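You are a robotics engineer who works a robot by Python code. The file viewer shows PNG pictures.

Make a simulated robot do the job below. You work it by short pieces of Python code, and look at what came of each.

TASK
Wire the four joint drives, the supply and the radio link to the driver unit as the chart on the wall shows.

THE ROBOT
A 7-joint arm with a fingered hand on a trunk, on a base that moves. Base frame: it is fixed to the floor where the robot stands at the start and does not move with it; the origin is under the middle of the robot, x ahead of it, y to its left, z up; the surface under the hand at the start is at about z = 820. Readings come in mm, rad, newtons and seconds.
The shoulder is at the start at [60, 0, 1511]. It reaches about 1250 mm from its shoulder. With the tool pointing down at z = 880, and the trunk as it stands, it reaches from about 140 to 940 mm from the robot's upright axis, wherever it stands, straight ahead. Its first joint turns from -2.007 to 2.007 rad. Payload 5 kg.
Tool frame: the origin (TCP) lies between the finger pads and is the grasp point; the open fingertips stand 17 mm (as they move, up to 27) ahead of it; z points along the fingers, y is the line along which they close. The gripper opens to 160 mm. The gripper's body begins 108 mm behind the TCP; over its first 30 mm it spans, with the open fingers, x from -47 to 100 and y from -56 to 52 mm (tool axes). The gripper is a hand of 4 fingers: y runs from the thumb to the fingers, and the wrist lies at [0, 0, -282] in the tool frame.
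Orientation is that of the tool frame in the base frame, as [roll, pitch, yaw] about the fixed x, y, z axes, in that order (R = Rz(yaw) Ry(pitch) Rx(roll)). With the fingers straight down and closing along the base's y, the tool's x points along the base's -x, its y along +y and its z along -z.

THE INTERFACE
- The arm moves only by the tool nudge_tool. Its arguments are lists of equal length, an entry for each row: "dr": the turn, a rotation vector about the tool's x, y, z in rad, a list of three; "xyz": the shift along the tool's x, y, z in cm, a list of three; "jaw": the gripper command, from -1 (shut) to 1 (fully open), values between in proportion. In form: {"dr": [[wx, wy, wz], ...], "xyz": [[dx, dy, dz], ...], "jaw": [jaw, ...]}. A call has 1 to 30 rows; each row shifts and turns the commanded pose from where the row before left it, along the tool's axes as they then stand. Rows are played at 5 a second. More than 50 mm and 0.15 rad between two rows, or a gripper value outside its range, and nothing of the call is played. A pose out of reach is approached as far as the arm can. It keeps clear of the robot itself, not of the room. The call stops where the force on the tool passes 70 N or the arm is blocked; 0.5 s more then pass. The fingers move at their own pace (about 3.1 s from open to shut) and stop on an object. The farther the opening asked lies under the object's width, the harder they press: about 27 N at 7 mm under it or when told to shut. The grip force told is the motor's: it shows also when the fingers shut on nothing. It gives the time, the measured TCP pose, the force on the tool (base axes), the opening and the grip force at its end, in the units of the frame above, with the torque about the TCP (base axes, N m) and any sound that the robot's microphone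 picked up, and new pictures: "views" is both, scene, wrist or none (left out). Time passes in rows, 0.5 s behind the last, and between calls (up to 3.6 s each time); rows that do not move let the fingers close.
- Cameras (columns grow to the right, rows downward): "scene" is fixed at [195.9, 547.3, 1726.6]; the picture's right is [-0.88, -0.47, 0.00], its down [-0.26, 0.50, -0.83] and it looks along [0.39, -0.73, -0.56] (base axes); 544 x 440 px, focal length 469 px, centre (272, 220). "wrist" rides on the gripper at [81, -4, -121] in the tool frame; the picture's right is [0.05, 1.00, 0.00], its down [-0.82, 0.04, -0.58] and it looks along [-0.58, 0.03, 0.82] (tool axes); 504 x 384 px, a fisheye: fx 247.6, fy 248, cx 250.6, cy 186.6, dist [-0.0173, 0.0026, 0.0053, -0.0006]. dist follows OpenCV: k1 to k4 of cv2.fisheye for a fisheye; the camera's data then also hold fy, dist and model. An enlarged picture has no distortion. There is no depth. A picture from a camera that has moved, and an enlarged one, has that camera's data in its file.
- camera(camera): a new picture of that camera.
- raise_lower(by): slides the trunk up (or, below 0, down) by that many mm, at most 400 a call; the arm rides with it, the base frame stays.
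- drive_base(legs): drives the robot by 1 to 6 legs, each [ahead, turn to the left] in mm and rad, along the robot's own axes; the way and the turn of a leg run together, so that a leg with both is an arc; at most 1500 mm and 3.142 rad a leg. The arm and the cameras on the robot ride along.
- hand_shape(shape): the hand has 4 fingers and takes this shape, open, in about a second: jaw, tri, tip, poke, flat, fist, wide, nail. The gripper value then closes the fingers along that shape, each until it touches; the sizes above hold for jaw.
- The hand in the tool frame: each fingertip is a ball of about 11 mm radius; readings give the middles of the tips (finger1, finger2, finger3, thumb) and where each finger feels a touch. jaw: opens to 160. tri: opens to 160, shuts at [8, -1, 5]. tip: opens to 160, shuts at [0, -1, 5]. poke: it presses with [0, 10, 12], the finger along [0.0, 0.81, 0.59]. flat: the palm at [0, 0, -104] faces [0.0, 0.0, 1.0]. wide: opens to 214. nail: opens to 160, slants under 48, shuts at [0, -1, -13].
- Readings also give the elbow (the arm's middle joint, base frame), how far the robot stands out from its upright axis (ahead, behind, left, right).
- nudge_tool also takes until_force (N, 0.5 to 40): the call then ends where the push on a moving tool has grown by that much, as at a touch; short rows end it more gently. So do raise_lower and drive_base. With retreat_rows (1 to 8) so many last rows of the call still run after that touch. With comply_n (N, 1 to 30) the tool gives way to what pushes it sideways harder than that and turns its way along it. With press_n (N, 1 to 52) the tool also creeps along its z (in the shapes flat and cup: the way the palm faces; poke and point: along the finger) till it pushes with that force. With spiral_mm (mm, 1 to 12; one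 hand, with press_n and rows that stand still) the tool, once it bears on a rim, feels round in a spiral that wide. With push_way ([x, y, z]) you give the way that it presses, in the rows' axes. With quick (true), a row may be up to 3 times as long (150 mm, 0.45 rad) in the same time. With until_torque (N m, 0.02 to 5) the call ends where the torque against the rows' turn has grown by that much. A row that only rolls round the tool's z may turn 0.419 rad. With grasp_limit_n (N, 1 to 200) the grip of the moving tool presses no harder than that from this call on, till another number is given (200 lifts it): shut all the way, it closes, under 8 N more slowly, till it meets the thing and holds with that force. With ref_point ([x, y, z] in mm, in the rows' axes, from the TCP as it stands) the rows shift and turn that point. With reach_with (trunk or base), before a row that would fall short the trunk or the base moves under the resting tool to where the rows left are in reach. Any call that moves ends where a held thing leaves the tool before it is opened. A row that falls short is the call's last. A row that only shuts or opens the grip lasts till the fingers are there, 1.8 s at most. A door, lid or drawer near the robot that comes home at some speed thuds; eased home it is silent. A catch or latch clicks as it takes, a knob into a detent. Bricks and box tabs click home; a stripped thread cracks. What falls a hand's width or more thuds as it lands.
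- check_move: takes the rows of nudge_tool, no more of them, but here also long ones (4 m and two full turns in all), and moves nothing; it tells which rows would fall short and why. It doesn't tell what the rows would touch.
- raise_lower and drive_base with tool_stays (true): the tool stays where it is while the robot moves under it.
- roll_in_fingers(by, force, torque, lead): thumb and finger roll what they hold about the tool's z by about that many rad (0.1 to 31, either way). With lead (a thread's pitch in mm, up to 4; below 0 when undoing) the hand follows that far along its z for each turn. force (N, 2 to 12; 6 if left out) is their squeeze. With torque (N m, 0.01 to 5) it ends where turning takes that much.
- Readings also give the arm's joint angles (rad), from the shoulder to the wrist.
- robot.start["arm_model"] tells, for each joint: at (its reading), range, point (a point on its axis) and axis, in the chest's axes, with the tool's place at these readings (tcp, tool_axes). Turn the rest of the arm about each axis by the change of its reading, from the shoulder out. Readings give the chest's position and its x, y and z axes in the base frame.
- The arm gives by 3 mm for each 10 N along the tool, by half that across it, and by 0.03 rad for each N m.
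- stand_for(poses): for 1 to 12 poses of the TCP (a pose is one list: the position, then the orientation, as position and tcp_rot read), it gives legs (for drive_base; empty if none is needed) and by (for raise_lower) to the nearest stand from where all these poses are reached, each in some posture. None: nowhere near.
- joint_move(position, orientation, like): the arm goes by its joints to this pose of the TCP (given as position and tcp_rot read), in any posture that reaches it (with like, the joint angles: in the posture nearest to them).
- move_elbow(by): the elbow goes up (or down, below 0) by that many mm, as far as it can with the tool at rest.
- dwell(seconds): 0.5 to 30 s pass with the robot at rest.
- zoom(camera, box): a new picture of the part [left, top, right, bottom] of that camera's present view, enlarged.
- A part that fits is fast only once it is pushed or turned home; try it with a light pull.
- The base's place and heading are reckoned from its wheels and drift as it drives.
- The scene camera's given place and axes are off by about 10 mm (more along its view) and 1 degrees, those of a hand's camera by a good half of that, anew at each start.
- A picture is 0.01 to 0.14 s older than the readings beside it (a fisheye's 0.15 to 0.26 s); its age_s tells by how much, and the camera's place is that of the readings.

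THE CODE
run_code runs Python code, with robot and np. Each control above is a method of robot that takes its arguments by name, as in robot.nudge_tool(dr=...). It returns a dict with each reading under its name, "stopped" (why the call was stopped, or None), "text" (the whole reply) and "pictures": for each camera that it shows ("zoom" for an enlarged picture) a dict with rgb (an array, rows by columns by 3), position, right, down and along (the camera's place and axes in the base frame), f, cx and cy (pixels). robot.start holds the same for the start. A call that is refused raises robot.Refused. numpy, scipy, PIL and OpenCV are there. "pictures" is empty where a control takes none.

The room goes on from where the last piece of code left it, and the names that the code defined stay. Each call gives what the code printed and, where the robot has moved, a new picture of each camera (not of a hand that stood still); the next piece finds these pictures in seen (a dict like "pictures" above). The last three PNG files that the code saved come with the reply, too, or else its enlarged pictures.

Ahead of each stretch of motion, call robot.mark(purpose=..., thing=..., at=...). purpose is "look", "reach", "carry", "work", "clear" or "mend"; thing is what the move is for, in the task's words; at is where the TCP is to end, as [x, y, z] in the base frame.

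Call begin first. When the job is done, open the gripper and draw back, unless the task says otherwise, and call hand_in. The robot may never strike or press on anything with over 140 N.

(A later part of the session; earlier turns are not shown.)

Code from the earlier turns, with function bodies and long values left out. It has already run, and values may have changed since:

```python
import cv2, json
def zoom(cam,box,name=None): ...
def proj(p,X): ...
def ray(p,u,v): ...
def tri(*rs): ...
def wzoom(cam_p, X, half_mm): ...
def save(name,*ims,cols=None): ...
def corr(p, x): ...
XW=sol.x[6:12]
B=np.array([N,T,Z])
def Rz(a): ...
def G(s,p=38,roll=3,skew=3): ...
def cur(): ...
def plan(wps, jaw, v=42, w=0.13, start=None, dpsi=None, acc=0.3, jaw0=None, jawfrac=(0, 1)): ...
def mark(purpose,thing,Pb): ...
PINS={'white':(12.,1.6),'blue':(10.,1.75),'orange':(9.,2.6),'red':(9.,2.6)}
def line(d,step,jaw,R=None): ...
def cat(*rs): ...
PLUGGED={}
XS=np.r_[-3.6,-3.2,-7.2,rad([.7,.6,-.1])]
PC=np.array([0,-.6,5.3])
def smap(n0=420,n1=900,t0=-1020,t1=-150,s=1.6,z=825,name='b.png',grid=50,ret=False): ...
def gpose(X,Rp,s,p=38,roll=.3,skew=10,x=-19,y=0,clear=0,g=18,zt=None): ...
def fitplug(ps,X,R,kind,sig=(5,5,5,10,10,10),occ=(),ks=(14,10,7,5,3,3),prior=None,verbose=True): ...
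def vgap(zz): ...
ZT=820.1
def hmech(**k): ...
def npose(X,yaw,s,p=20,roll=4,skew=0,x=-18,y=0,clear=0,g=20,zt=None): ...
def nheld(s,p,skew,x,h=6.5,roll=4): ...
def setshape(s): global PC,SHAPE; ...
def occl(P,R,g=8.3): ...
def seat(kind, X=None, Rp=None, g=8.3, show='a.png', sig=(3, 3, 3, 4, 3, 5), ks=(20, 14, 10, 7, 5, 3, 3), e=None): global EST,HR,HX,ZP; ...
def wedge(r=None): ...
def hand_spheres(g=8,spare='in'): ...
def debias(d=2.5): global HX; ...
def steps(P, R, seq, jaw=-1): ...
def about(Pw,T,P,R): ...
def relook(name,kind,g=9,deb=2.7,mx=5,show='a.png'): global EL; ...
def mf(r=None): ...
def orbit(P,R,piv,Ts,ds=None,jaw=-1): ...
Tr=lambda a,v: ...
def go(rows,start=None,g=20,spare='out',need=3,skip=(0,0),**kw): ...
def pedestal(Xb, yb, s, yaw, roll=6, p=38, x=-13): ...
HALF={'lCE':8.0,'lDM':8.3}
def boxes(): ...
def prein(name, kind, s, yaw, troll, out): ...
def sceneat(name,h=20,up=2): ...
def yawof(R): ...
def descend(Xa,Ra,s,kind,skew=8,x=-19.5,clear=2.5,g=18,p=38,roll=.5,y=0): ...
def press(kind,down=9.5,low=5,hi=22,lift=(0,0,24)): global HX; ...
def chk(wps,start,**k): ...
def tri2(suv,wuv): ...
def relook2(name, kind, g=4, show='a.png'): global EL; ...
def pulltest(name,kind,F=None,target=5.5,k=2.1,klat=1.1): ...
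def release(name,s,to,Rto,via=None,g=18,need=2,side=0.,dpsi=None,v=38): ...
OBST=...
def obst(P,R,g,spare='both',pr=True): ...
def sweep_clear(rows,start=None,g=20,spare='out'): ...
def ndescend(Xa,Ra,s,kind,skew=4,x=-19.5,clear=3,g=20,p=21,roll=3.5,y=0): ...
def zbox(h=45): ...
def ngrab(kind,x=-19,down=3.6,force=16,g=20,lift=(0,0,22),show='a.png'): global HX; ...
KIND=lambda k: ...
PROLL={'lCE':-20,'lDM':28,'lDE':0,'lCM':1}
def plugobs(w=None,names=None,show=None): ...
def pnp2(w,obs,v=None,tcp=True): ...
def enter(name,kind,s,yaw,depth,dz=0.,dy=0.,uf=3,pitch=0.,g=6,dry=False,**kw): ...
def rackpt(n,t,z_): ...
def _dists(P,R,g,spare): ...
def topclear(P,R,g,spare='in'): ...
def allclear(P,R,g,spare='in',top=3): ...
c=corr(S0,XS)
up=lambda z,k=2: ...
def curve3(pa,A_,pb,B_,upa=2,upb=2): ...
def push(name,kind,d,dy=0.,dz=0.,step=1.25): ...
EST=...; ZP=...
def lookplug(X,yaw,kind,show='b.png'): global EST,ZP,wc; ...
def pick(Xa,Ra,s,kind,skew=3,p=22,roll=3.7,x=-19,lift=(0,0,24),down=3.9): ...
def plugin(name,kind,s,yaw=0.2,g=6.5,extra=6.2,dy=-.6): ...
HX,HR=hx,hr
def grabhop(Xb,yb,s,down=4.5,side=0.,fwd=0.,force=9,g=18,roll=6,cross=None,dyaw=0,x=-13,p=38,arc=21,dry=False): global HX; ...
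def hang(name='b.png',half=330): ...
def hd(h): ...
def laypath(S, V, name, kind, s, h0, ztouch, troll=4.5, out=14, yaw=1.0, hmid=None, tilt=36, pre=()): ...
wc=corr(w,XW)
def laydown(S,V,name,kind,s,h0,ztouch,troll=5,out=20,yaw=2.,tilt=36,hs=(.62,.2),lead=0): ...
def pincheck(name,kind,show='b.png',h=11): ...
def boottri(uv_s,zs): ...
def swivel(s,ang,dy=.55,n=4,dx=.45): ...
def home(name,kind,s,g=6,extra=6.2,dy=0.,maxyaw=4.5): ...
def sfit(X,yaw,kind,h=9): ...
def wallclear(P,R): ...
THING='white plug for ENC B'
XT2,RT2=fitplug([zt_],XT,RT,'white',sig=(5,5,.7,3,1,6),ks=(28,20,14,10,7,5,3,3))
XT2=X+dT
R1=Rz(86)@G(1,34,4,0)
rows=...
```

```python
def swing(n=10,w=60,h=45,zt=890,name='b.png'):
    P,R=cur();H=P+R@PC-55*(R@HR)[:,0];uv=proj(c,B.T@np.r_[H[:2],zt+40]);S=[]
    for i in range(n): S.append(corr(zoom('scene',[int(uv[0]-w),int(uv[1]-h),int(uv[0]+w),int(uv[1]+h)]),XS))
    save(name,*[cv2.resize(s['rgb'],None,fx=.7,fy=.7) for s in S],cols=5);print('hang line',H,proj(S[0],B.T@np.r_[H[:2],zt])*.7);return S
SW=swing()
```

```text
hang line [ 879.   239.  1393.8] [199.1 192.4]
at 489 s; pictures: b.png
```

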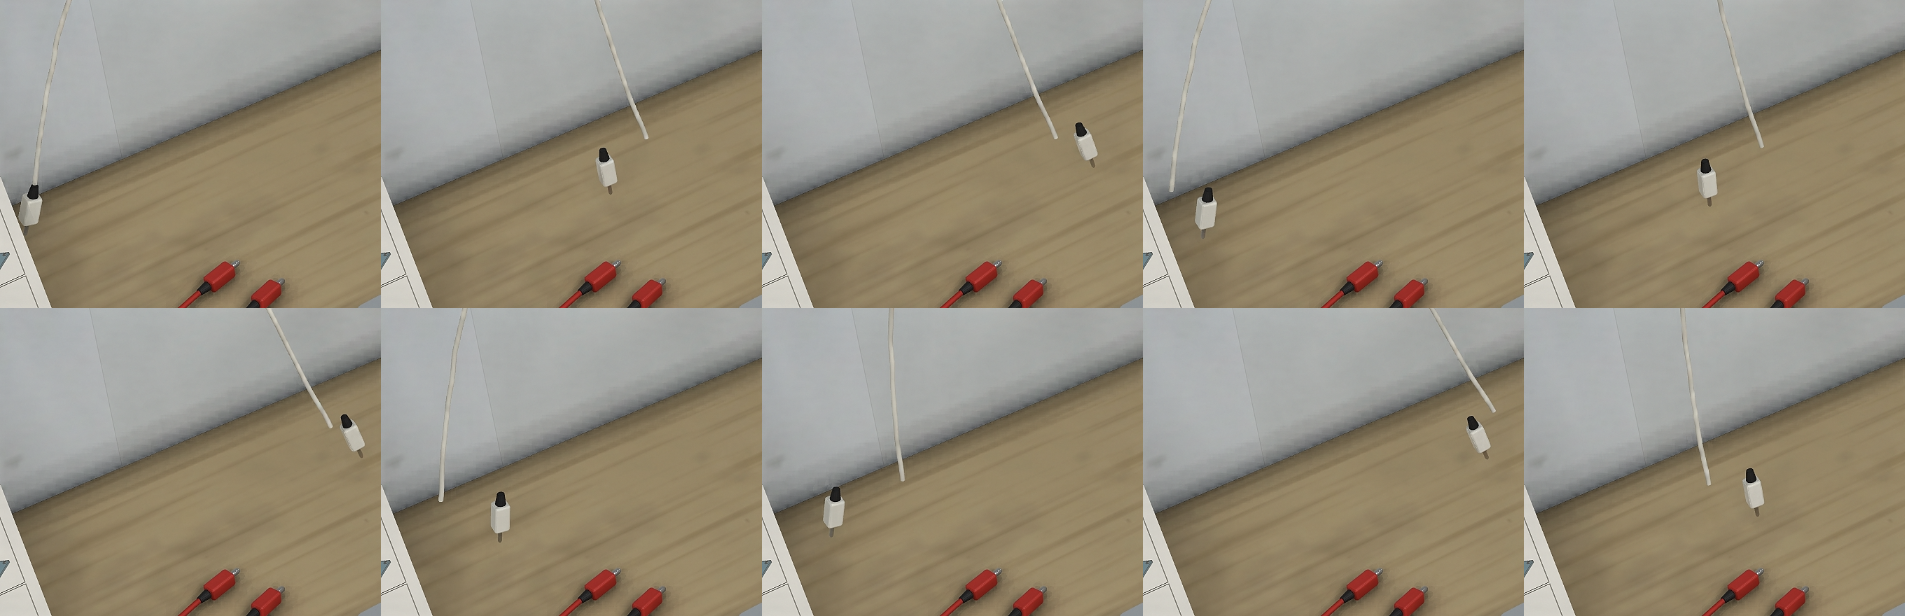

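```python
h0=82;Rh=Rz(h0)@G(1,33,4,0)
def at(H,z,h,R): return np.r_[H[:2],z]+55*hd(h)-R@PC
S=np.array([588,-755.]);P1=at(S,1368,h0,Rh);P2=at(S,1316,h0,Rh)
a=plan([(at([835,100],1402,h0,Rh),None),(at([745,-70],1402,h0,Rh),None),(at([640,-330],1402,h0,Rh),None),(at([596,-620],1400,h0,Rh),None),(P1,Rh)],-1,v=42,acc=1/6.3,dpsi='short')
b=line(P2-P1,4.8,-1,Rh)
Pt,Rt=prein('lBE','white',1,2,5,20);mark('carry',THING,Pt)
r=go(cat(a,b),g=7,spare='in');wedge()
smap(480,760,-950,-450,2.2,824,'b.png')
zh=hang('c.png')
```

```text
path clearance [80, 83, 88, 95, 105, 118, 134, 153, 173, 194, 212, 230, 247, 264, 280, 295, 307, 317, 326, 333, 340, 346, 351, 355, 359, 362, 364, 365, 366, 366, 367, 367, 367, 367, 367, 367, 367, 367, 367, 367, 367, 367] things min 247 at row 0
42 rows: every row is in reach
fingertips at the last pose, as now bent (base frame): [[159.0, -853.0, 1303.0], [244.0, -877.0, 1314.0], [188.0, -813.0, 1336.0], [264.0, -891.0, 1314.0]]
t 494.6 P [ 621.4 -408.  1403.9] psi 82.2 F [-0.2  0.5 -0.2] gap 5.8 12.5 q [ 1.42  1.22  1.88  1.85  2.55 -1.54  0.51] ch 1350.4 stopped: None
   > touch: [-, [0.1, 6.8, 4.5], -, [-0.5, -5.5, 4.5]]
   > joints allow a turn about the tool's z of: [2.793, -3.84]
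t 499.5 P [ 594.2 -703.2 1317. ] psi 80.8 F [ 0.  -1.  -0.2] gap 5.8 12.2 q [ 1.46  1.34  1.69  1.35  2.36 -1.83  0.02] ch 1350.7 stopped: None
   > touch: [-, [-0.6, 7.5, 3.9], -, [0.0, -6.8, 4.5]]
   > joints allow a turn about the tool's z of: [3.316, -3.142]
   wedge: f2 x -23 z -15 deg (r 4.2) | th x 1 z 12 deg (r 7.4)
at 501 s; pictures: scene, wrist, b.png, c.png
```

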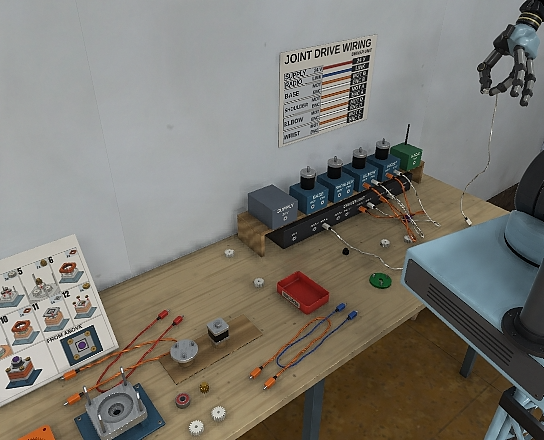

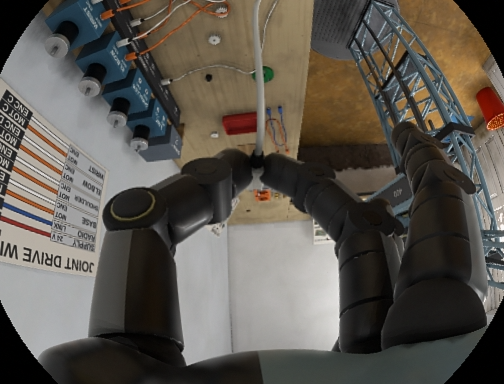

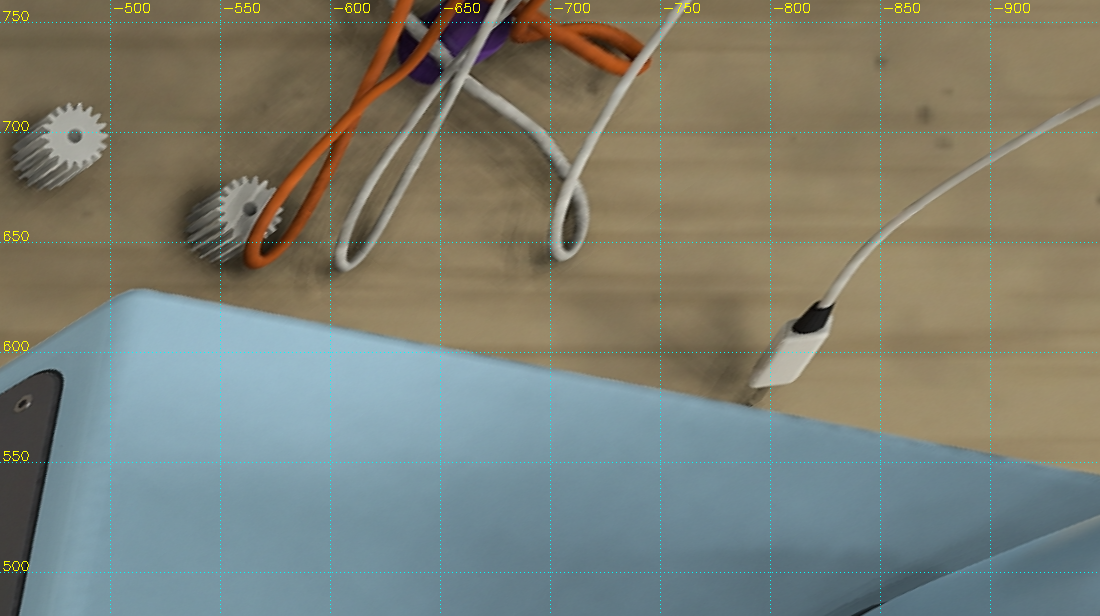

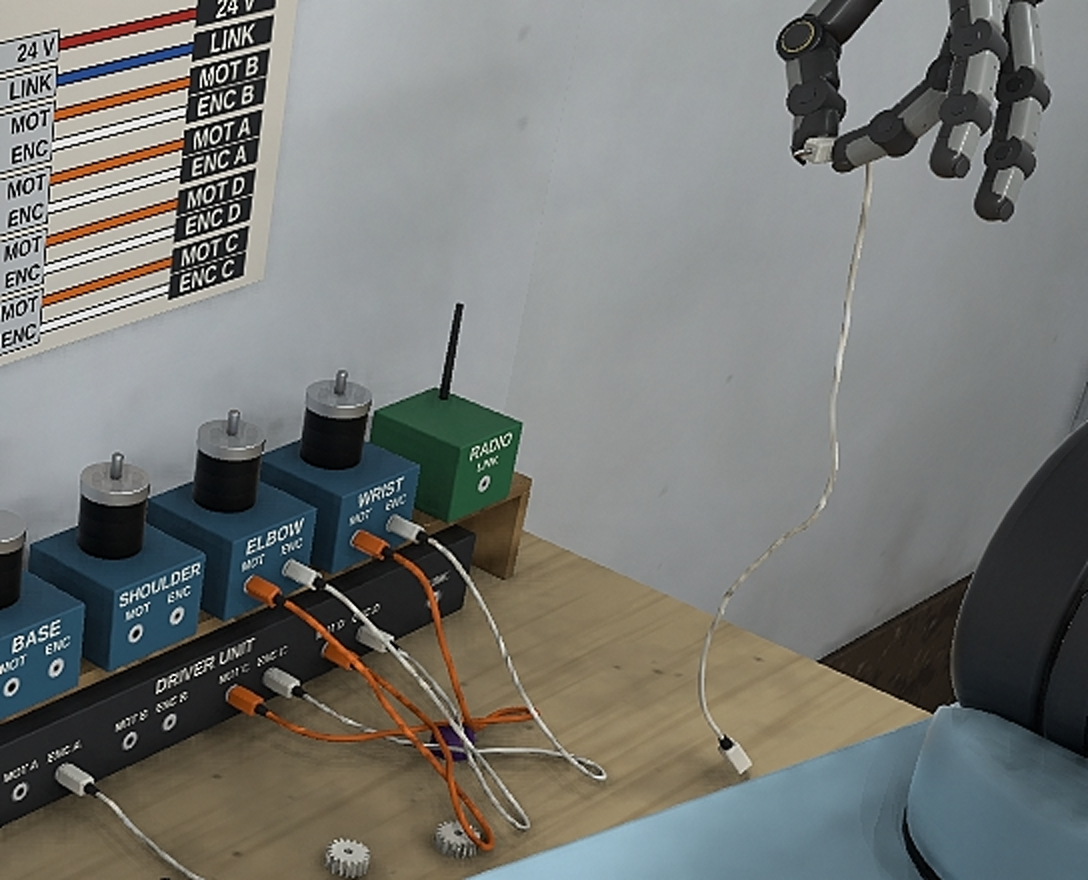

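```python
def laydown(S,V,name,kind,s,h0,ztouch,troll=5,out=20,yaw=2.,tilt=36,hs=(.62,.2),lead=0,side=0):
    S=np.r_[S,0.];V=np.r_[V,0.];u=(V-S)/np.linalg.norm(V-S);Rh=Rz(h0)@G(s,tilt,4,0)
    def at(H,z,h=h0,R=Rh): return H*[1,1,0]+[0,0,z]+55*hd(h)-R@PC
    Pt,Rt=prein(name,kind,s,yaw,troll,out);E=np.r_[Pt[0]-55,Pt[1],0];w_=(E-V)/np.linalg.norm(E-V);L=np.linalg.norm(V-S);sd=np.array([0,side,0.])
    h1=h0*hs[0];R1=Rz(h1)@G(s,tilt,4,0);h2=h0*hs[1];R2=Rz(h2)@G(s,tilt,4,0)
    wp=[(at(S+(70+lead)*u,ztouch-45),None),(at(S+(150+lead)*u,ztouch-98),None),(at(S+(min(250,L-15)+lead)*u,ztouch-195),None),(at(V+(22+lead)*u+20*w_,ztouch-290),Rh),
        (at(V+8*u+70*w_+sd,965,h1,R1),R1),(at(V+120*w_+sd,905,h2,R2),R2),(Pt+[-12,0,12]+sd*.3,Rt),(Pt,Rt)]
    print([np.round(p).astype(int).tolist() for p,_ in wp])
    return plan(wp,-1,v=24,w=.12,acc=.25,dpsi='short'),Pt
X,Rp=seat('white',g=6,sig=(3,3,2,3,6,6),ks=(14,10,7,5,3,3),show=None)
rows,Pt=laydown((568,-760),(598,-462),'lBE','white',1,82,1330,tilt=33,side=14,hs=(.55,.15))
r=go(rows,g=7,spare='in');wedge();F0=mf()
smap(420,900,-850,-200,2.2,824,'b.png')
X,Rp=relook('lBE','white',g=6,deb=0)
zs=pincheck('lBE','white','c.png')
```

```text
plug [ 599.  -684.4 1312.8] rpy [-3.7 -2.6 79.4] | pinch in plug axes [-16.6  -0.8  -0.7] tool y in plug axes (skew,roll) 2.5 7.7 tilt 30.7 | tool [ 596.1 -703.7 1315.8]
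[[582, -639, 1289], [590, -559, 1236], [600, -460, 1139], [627, -391, 1044], [705, -412, 969], [768, -451, 909], [808, -479, 860], [820, -483, 848]]
path clearance [369, 372, 376, 372, 366, 359, 349, 336, 323, 312, 301, 292, 283, 272, 259, 247, 236, 226, 215, 195, 177, 164, 153, 143, 133, 121, 109, 99, 88, 76, 60, 45, 29, 17, 9, 5] things min 29 at row 31
36 rows: every row is in reach
fingertips at the last pose, as now bent (base frame): [[559.0, -680.0, 837.0], [554.0, -768.0, 845.0], [606.0, -701.0, 867.0], [545.0, -790.0, 844.0]]
t 505.4 P [ 612.2 -406.1 1078.9] psi 80.9 F [0.  0.1 0. ] gap 5.8 13.2 q [ 1.44  1.51  1.45  2.06  2.12 -1.21  0.45] ch 1354.0 stopped: None
   > touch: [-, [0.4, 6.5, 5.4], -, [-0.2, -6.2, 4.7]]
   > joints allow a turn about the tool's z of: [3.142, -2.793]
t 509.8 P [ 819.8 -483.5  847.8] psi 3.2 F [ 0.2  0.5 -0.7] gap 5.8 12.1 q [ 1.19  1.69  1.13  1.82  1.1  -0.67  2.17] ch 1352.0 stopped: None
   > touch: [-, [0.1, 5.8, 4.7], -, [-0.3, -7.3, 3.4]]
   > joints allow a turn about the tool's z of: [0.873, -6.283]
   wedge: f2 x 2 z -2 deg (r 6.8) | th x -6 z -2 deg (r 5.8)
   mean F (bench) [ 0.2  0.5 -0.7]
pnp ['lAM', 'lBE', 'uSE', 'uSM'] cost 1.1 shift [ 0.5 -0.5 -0. ] turn [ 0.12 -0.11 -0.02]
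plug [ 839.9 -482.2  841.6] rpy [-0.6  1.2  2.3] | pinch in plug axes [-17.2  -0.9  -0.2] tool y in plug axes (skew,roll) 2.2 5.6 tilt 31.5 | tool [ 820.1 -483.8  846.4]
tip-socket [-19.6  -0.5  -3.1] face gap 33.5
at 510 s; pictures: scene, wrist, b.png, a.png, c.png
```

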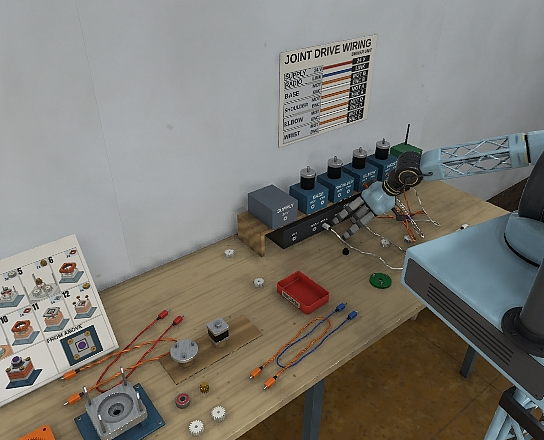

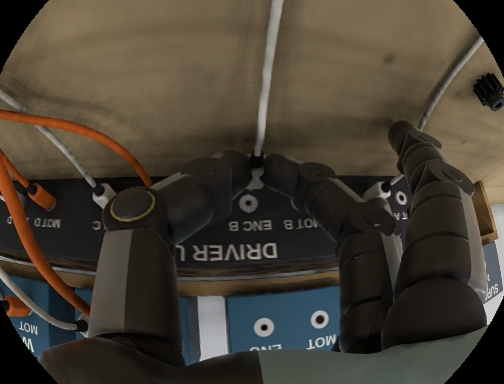

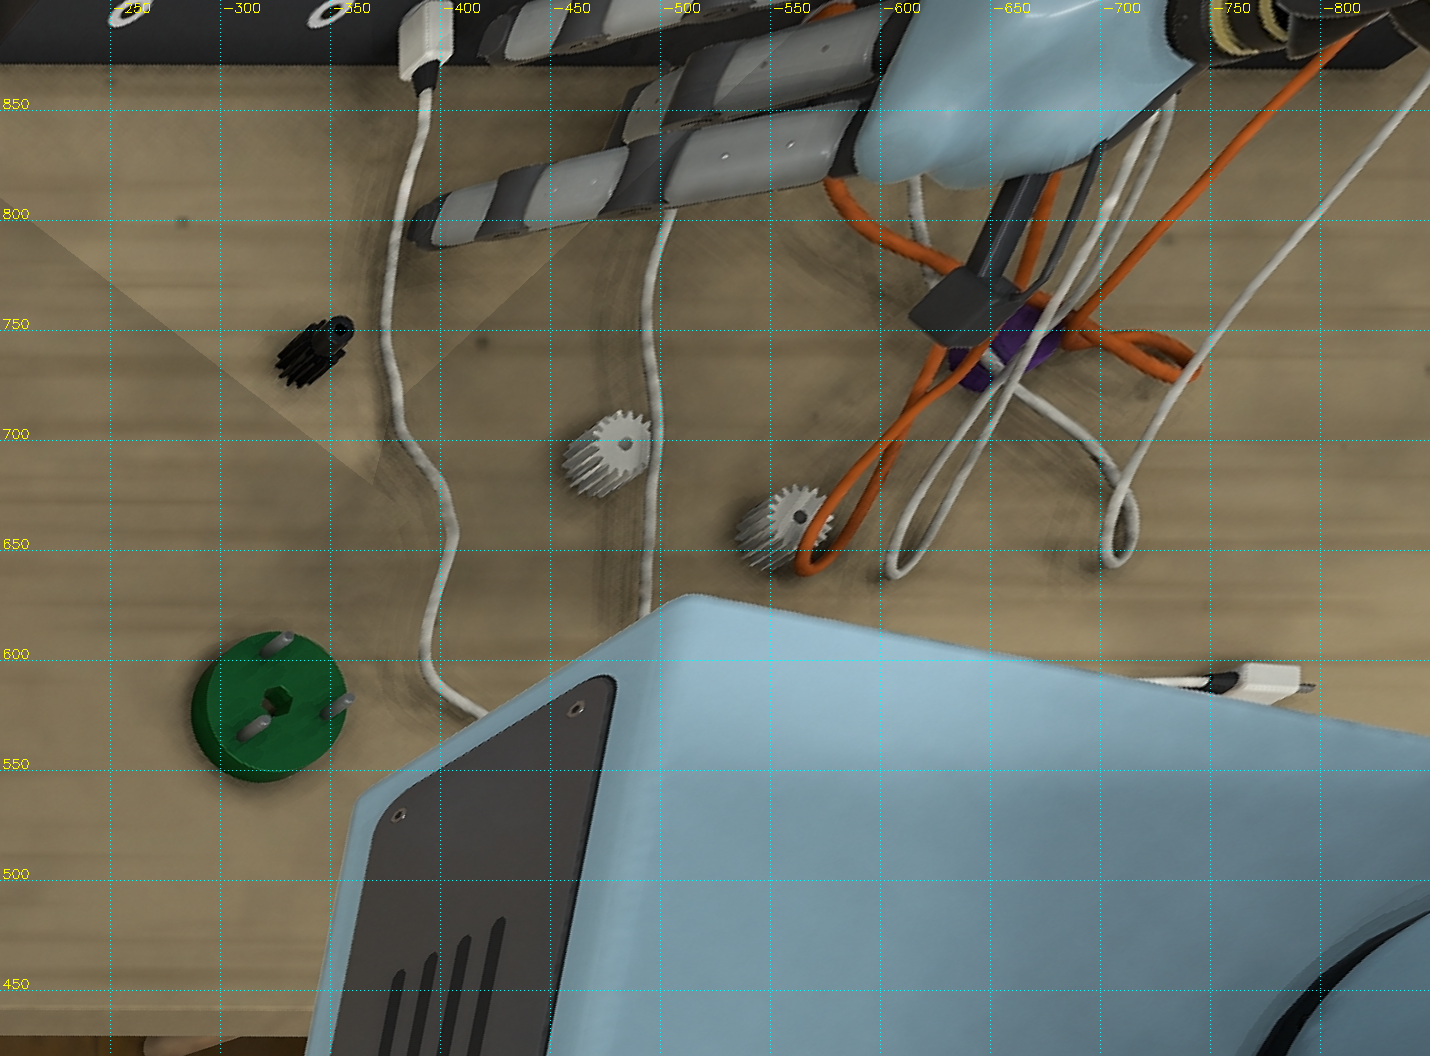

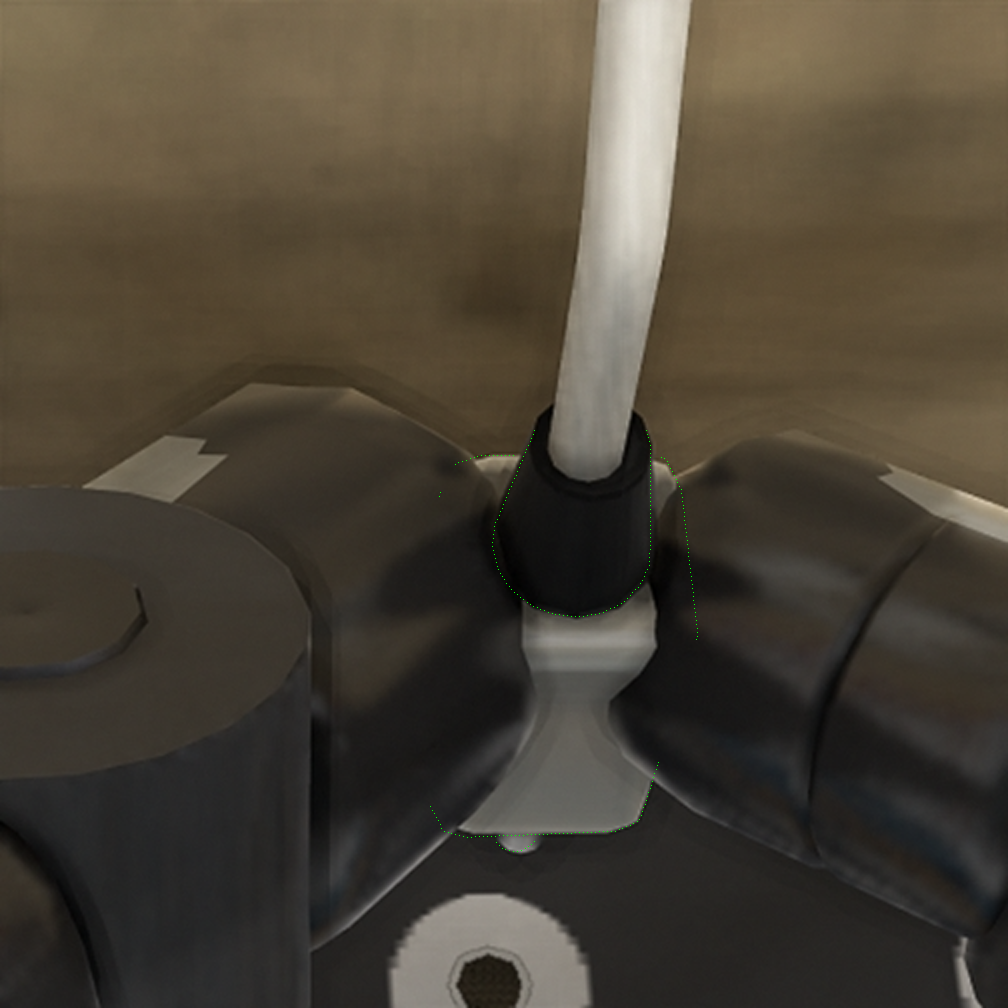

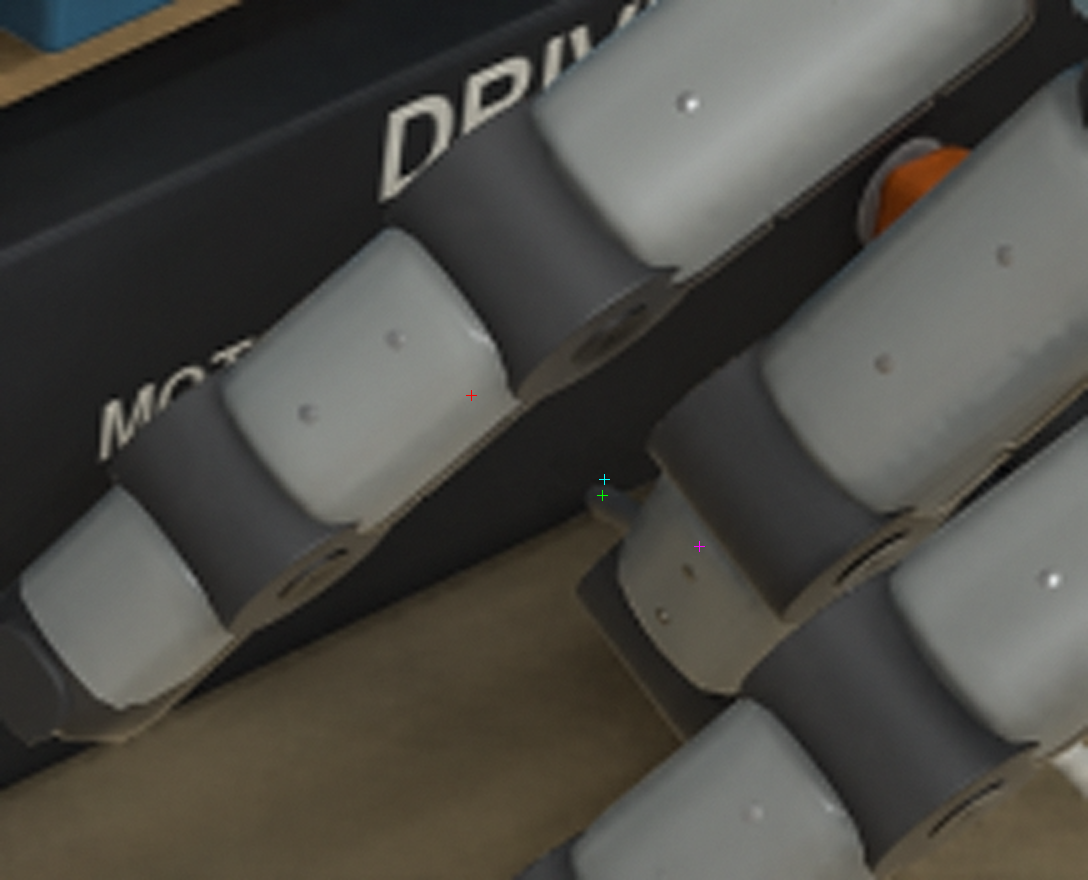

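```python
def tiptri(kind,uv_s,zs,apply=True):
    global HX
    P,R=EST;X=P+R@HX;Rp=R@HR;T=X+PINS[kind][0]*Rp[:,0];o=np.array(ZP['position']);d=B.T@T-o;d/=np.linalg.norm(d)
    Q,e=tri((o,d),ray(zs,uv_s[0]/2,uv_s[1]/2));k=(Q-B.T@T)@d;print('tip by two cameras',B@Q,e,'model',T,'along ray %.1f'%k)
    if apply: debias(-k)
tiptri('white',(589,491),zs);print(HR.T@(PC-HX))
for tr in(5,10,16):
  for yw in(5,7,9):
    Pt,Rt=prein('lBE','white',1,0,tr,-13.9);pc=Pt+Rt@PC;Rt=Rz(yw)@Rt;Pt=pc-Rt@PC;print(tr,'tool yaw',yw+2.2,allclear(Pt,Rt,5,'in',4),'| open',allclear(Pt,Rt,18,'out',3))
```

```text
tip by two cameras [ 855.6 -481.4  840.7] [0.22, 0.22] model [ 853.8 -481.6  841.3] along ray 1.8
[-18.9  -1.1   0.5]
5 tool yaw 7.2 sparenail/driver -5.0, spare/driver -3.9, thnail/driver 3.1, th/driver 4.9 | open thnail/driver 2.3, th/driver 4.1, thnail/table 7.1
5 tool yaw 9.2 sparenail/driver -1.3, spare/driver -0.5, thnail/driver 2.7, th/driver 4.4 | open thnail/driver 1.6, th/driver 3.4, thnail/table 7.1
5 tool yaw 11.2 thnail/driver 2.2, sparenail/driver 2.3, spare/driver 2.9, th/driver 3.9 | open thnail/driver 0.9, th/driver 2.7, thnail/table 7.1
10 tool yaw 7.2 sparenail/driver -5.2, spare/driver -4.1, palm/BuEM 1.6, thnail/driver 3.2 | open palm/BuEM 1.6, thnail/driver 2.4, th/driver 4.1
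10 tool yaw 9.2 sparenail/driver -1.6, spare/driver -0.8, palm/BuEM 0.0, thnail/driver 2.8 | open palm/BuEM 0.0, thnail/driver 1.7, th/driver 3.4
10 tool yaw 11.2 palm/BuEM -1.3, sparenail/driver 2.0, thnail/driver 2.3, spare/driver 2.5 | open palm/BuEM -1.3, thnail/driver 1.1, th/driver 2.7
16 tool yaw 7.2 palm/BuEM -6.2, sparenail/driver -5.5, spare/driver -4.4, thnail/driver 3.3 | open palm/BuEM -6.2, th/PlCM 2.3, thnail/driver 2.5
16 tool yaw 9.2 palm/BuEM -7.9, sparenail/driver -2.0, spare/driver -1.3, thnail/driver 2.9 | open palm/BuEM -7.9, th/PlCM 1.4, thnail/driver 1.9
16 tool yaw 11.2 palm/BuEM -9.3, sparenail/driver 1.4, palm/PuEM 1.7, spare/driver 1.8 | open palm/BuEM -9.3, th/PlCM 0.7, thnail/driver 1.3
at 510 s; pictures: none, as the robot has not moved
```

```python
r=enter('lBE','white',1,3.5,4.0,uf=4,g=6)
X,Rp=relook2('lBE','white',g=6)
```

```text
at the mouth: sparenail/driver 2.1, spare/driver 3.4, sparenail/table 6.0 | home: sparenail/driver -7.8, spare/driver -6.5, thnail/driver 3.3
t 512.5 P [ 841.  -483.1  851.5] psi 3.8 F [-1.7  0.6 -0.2] gap 5.8 12.1 q [ 1.16  1.69  1.14  1.78  1.11 -0.66  2.15] ch 1352.0 stopped: None
   > mean force: [-1.85, 0.58, -0.34]
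   > touch: [-, [0.6, 5.6, 5.3], -, [0.7, -6.9, 3.8]]
   > joints allow a turn about the tool's z of: [0.873, -6.283]
   mean F (bench) [-1.9 -0.2 -0.3]
   wedge: f2 x 6 z 3 deg (r 7.0) | th x 4 z 2 deg (r 6.2)
pnp ['uSE', 'uSM'] cost 0.3 shift [ 0.  -0.8 -0.1] turn [ 0.   -0.04  0.07]
plug [ 862.4 -481.9  844.6] rpy [0.5 0.1 2.8] | pinch in plug axes [-18.4  -1.2   0.5] tool y in plug axes (skew,roll) 2.2 4.3 tilt 31.5 | tool [ 841.2 -484.1  849.7]
tip-socket [ 2.8 -0.1  0.2] face gap 11.1
at 513 s; pictures: scene, wrist, a.png
```

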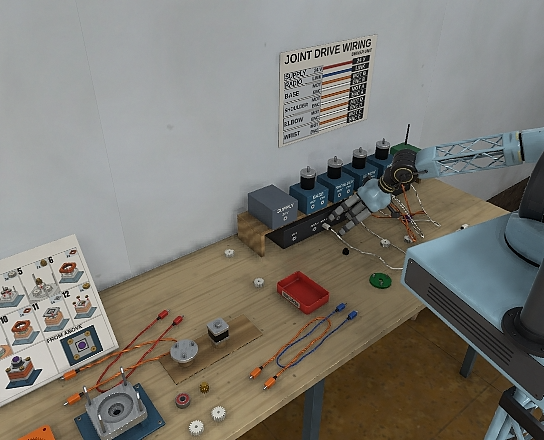

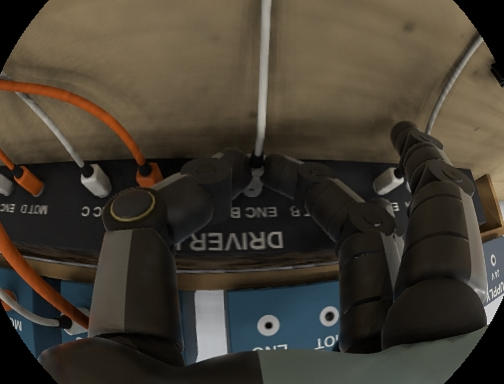

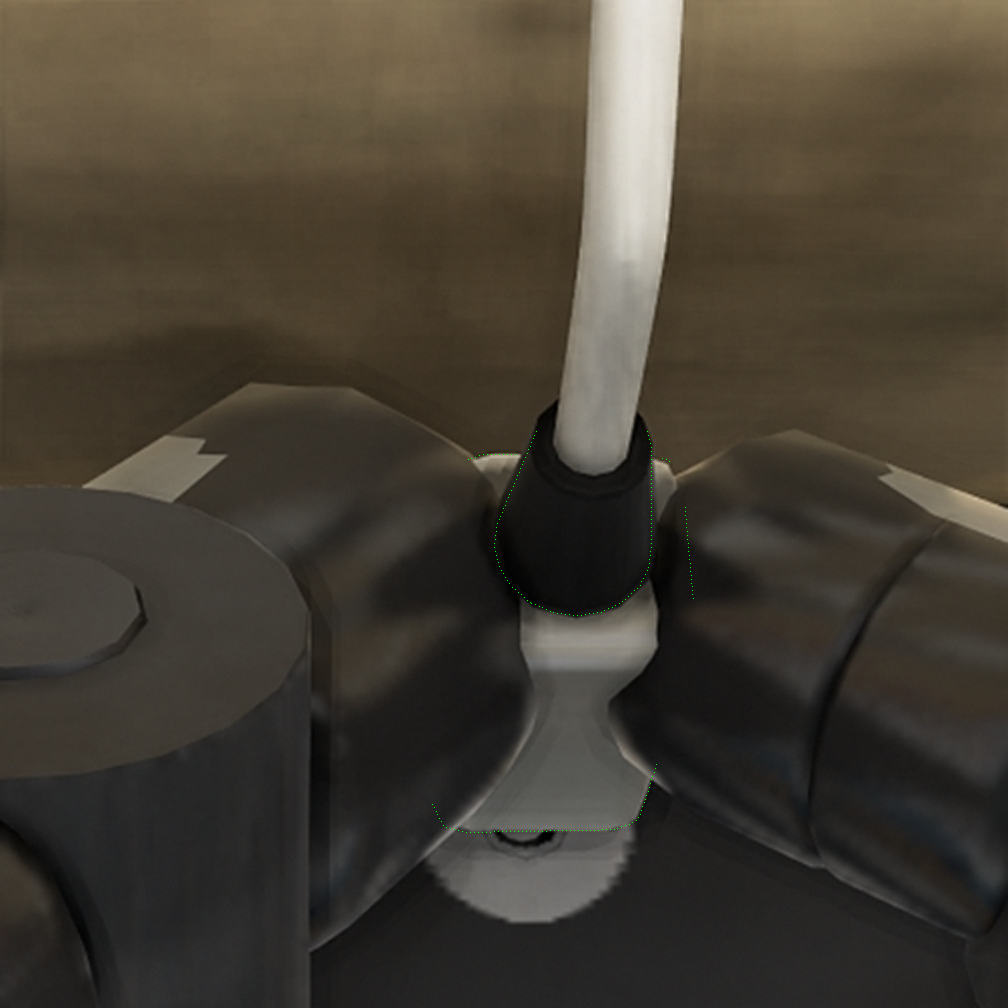

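```python
swivel(1,5.7,dy=.55,n=6,dx=.55)
home('lBE','white',1)
```

```text
t 514.1 P [ 844.3 -482.8  851.1] psi 9.7 F [-2.9 -3.1 -0.1] gap 5.8 10.7 q [ 1.15  1.67  1.13  1.75  1.24 -0.61  1.96] ch 1351.5 stopped: None
   > touch: [-, [-1.4, 6.0, 4.9], -, [-0.3, -7.3, 5.3]]
   > joints allow a turn about the tool's z of: [1.047, -6.283]
   mean F (bench) [-2.9 -3.1 -0.1]
pnp ['lAM', 'uSE', 'uSM'] cost 2.0 shift [ 0.4 -1.5 -1. ] turn [ 0.1  -0.21 -0.04]
plug [ 866.3 -481.8  844.9] rpy [0.  0.2 2.1] | pinch in plug axes [-18.2  -0.9   0.6] tool y in plug axes (skew,roll) 8.9 4.6 tilt 31.1 | tool [ 845.4 -483.7  850.1]
tip-socket [ 6.8 -0.1  0.6] face gap 7.1
home clearance thnail/driver 1.3, sparenail/driver 1.7, spare/driver 2.3
t 516.8 P [ 853.1 -481.8  850.8] psi 9.6 F [-15.9  -3.1   0.2] gap 5.9 27.3 q [ 1.13  1.67  1.13  1.73  1.26 -0.61  1.95] ch 1351.6 stopped: None
   > mean force: [-14.34, 4.21, -0.68]
   > touch: [-, [-0.3, 6.6, 3.8], -, [-1.3, -6.4, 3.9]]
   > joints allow a turn about the tool's z of: [1.047, -6.283]
   > heard: snap
   mean F (bench) [-14.8  -2.1  -0.7]
pnp ['uSE', 'uSM'] cost 0.1 shift [ 0.2 -0.1 -0.5] turn [0.04 0.   0.03]
plug [ 874.1 -481.2  844.6] rpy [-0.2  0.7  1. ] | pinch in plug axes [-18.2  -1.6   0.6] tool y in plug axes (skew,roll) 10.0 4.9 tilt 31.2 | tool [ 853.1 -483.4  850. ]
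tip-socket [14.5  0.2  0.1] face gap -0.6
t 518.1 P [ 850.9 -481.7  850.2] psi 9.7 F [ 6.6 -3.4 -0.9] gap 5.8 27.4 q [ 1.14  1.67  1.13  1.74  1.25 -0.6   1.96] ch 1350.8 stopped: None
   > mean force: [4.61, -5.92, -1.34]
   > touch: [-, [0.4, 6.5, 4.1], -, [-1.0, -7.3, 3.6]]
   > joints allow a turn about the tool's z of: [1.047, -6.283]
   mean F (bench) [ 6.6 -3.5 -1.3]
at 518 s; pictures: scene, wrist, c.png, b.png, a.png
```

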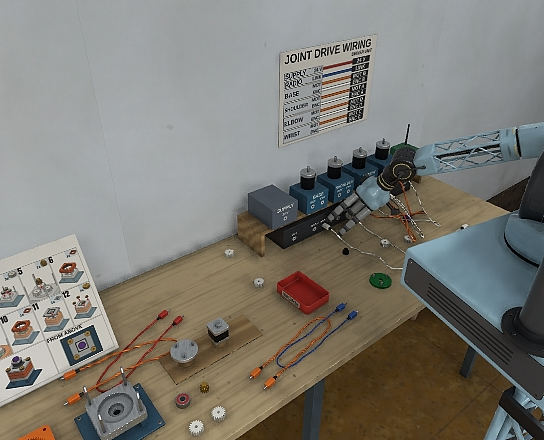

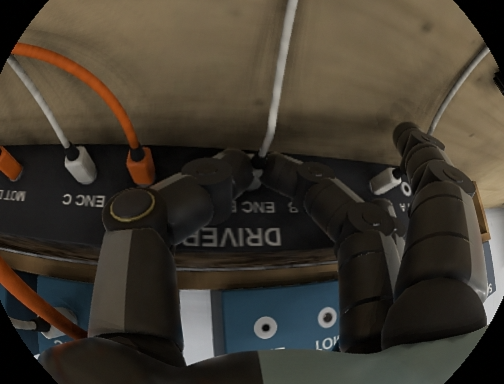

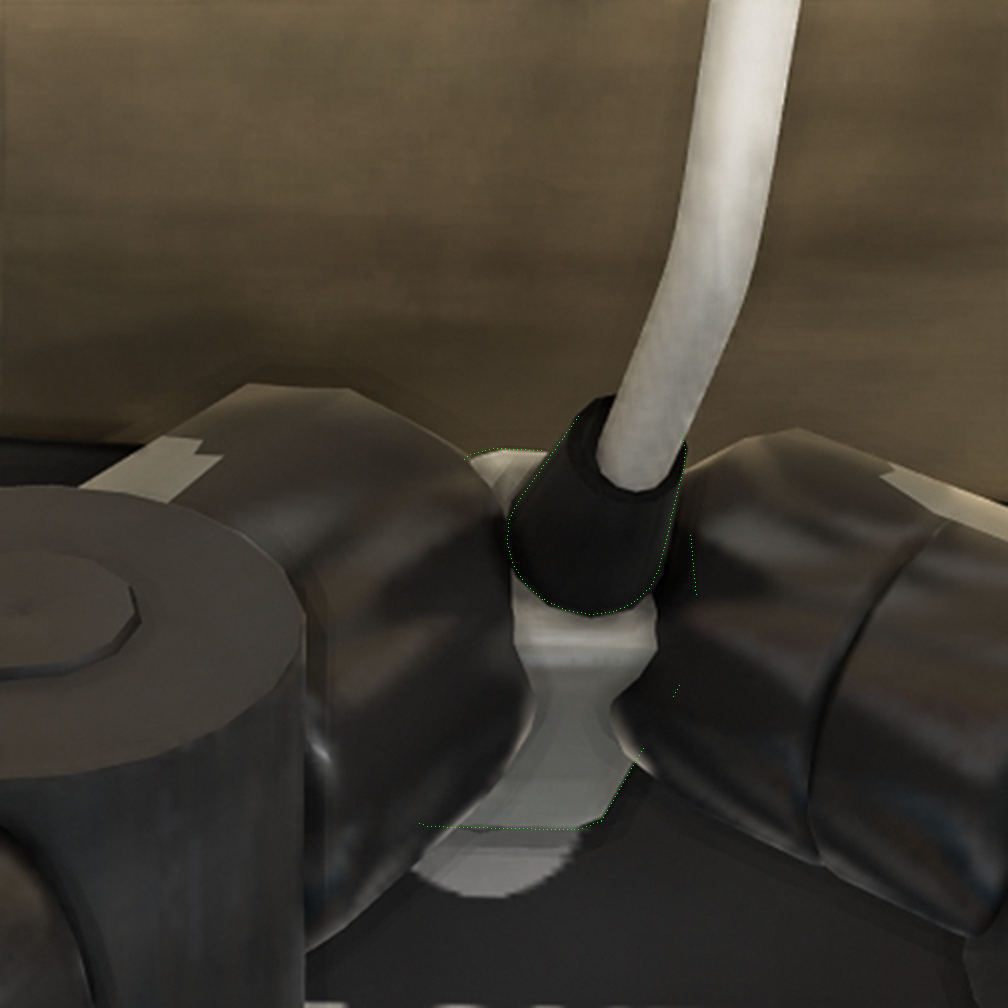

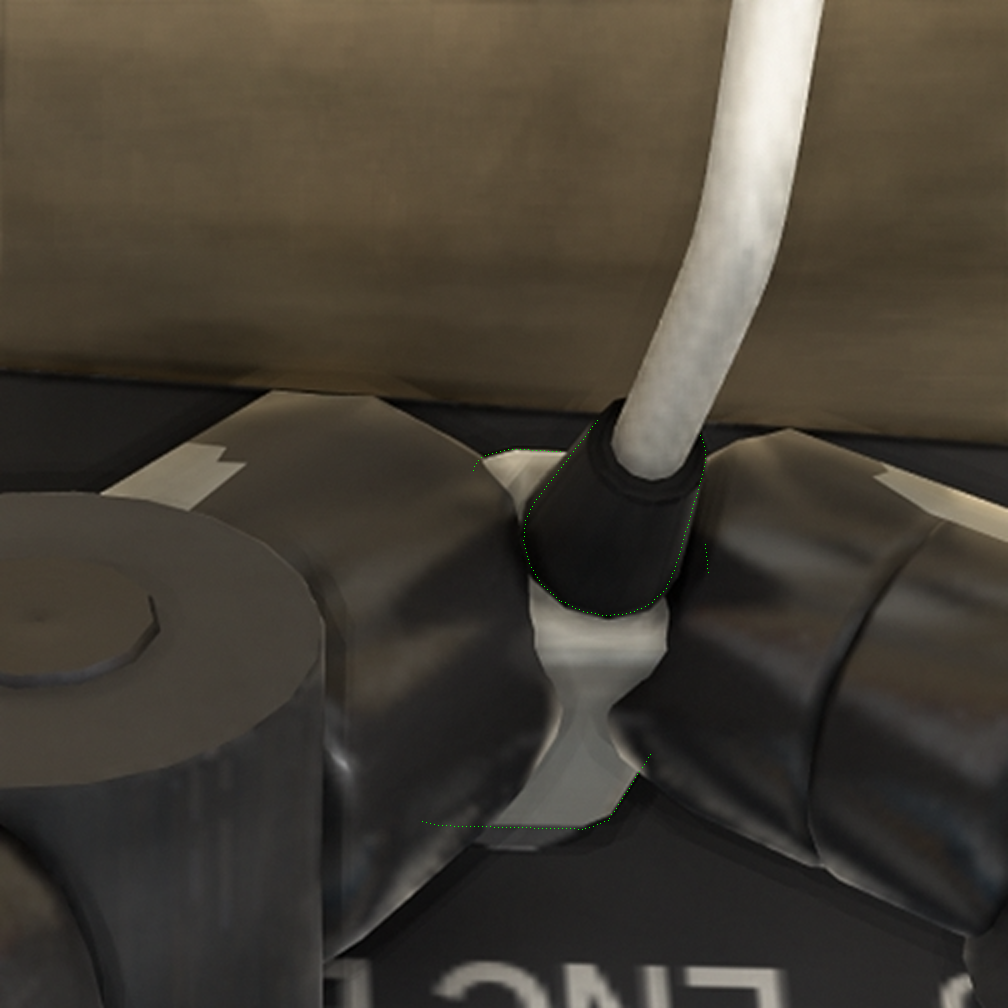

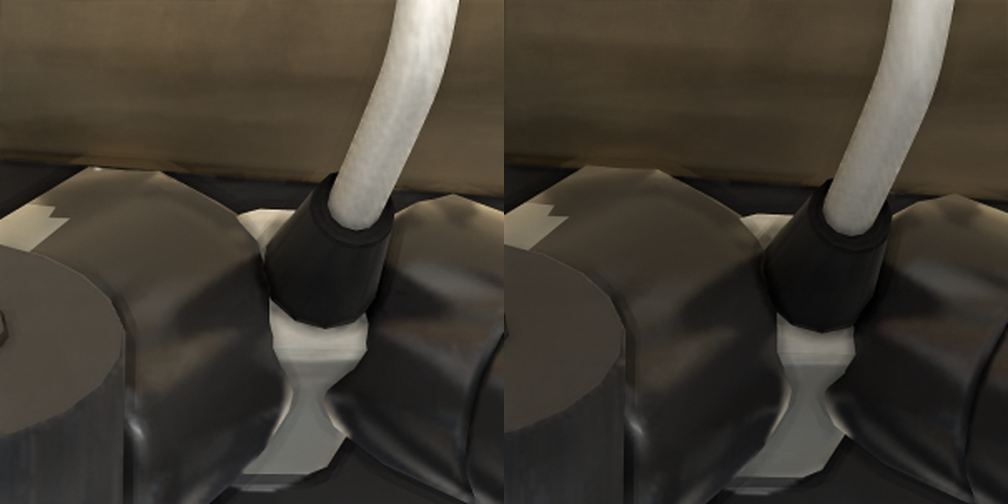

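```python
PLUGGED['lBE']='W4';HALF['lBE']=6.8;PROLL['lBE']=0
XA,RA,i1=sfit([495,170],99,'orange',14);XT,RT,i2=sfit([537,178],99,'orange',14)
THING='orange plug for MOT B'
P,R=gpose(XA,RA,1,p=38,roll=.5,skew=8,x=-19.5,clear=46,g=20,zt=ZT)
r=release('lBE',1,P,R,via=[(np.array([775,-470,935.]),Rz(16)@G(1,28,5,0)),(np.array([690,-180,985.]),Rz(65)@G(1,22,2,0)),(np.array([525,95,955.]),R)],dpsi='short',v=44)
if r:
    Xa,Ra=lookplug(XA,yawof(RA),'orange')
    zt_=corr(wzoom(wc,B.T@(XT-13*RT[:,0]),35),XW);XT2,RT2=fitplug([zt_],XT,RT,'orange',sig=(5,5,.7,3,1,6),ks=(28,20,14,10,7,5,3,3))
    save('c.png',up(sceneat('lBE')))
```

```text
plug [492.6 168.7 826.6] rpy [ -1.9   0.1 102.4] rms 0.23 sd [0.13 0.12 0.2  0.67 0.41 0.24]
plug [535.3 177.8 826.6] rpy [ -2.7  -0.  100.7] rms 0.23 sd [0.14 0.12 0.2  0.76 0.44 0.29]
path clearance [-1, -1, -1, -4, 17, 54, 87, 106, 109, 111, 114, 120, 126, 138, 142, 140, 138, 134, 129, 122, 109, 80, 58, 47] things min 53 at row 0
t 523.5 P [496.2 145.8 889.8] psi 110.5 F [0.5 0.4 0.1] gap 19.2 0.0 q [ 0.45  1.79  1.12  2.23  1.35 -0.73  1.2 ] ch 1351.4 stopped: None
   > joints allow a turn about the tool's z of: [0.698, -6.283]
plug [490.7 170.4 826.4] rpy [ -2.    1.5 101. ] z by length 833.1 tool z cam/read 889.4 889.8
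plug [533.6 179.4 826.2] rpy [  0.4  -0.4 101.3] rms 0.19 sd [0.07 0.62 0.45 0.77 0.35 0.18]
at 524 s; pictures: scene, wrist, b.png, c.png
```

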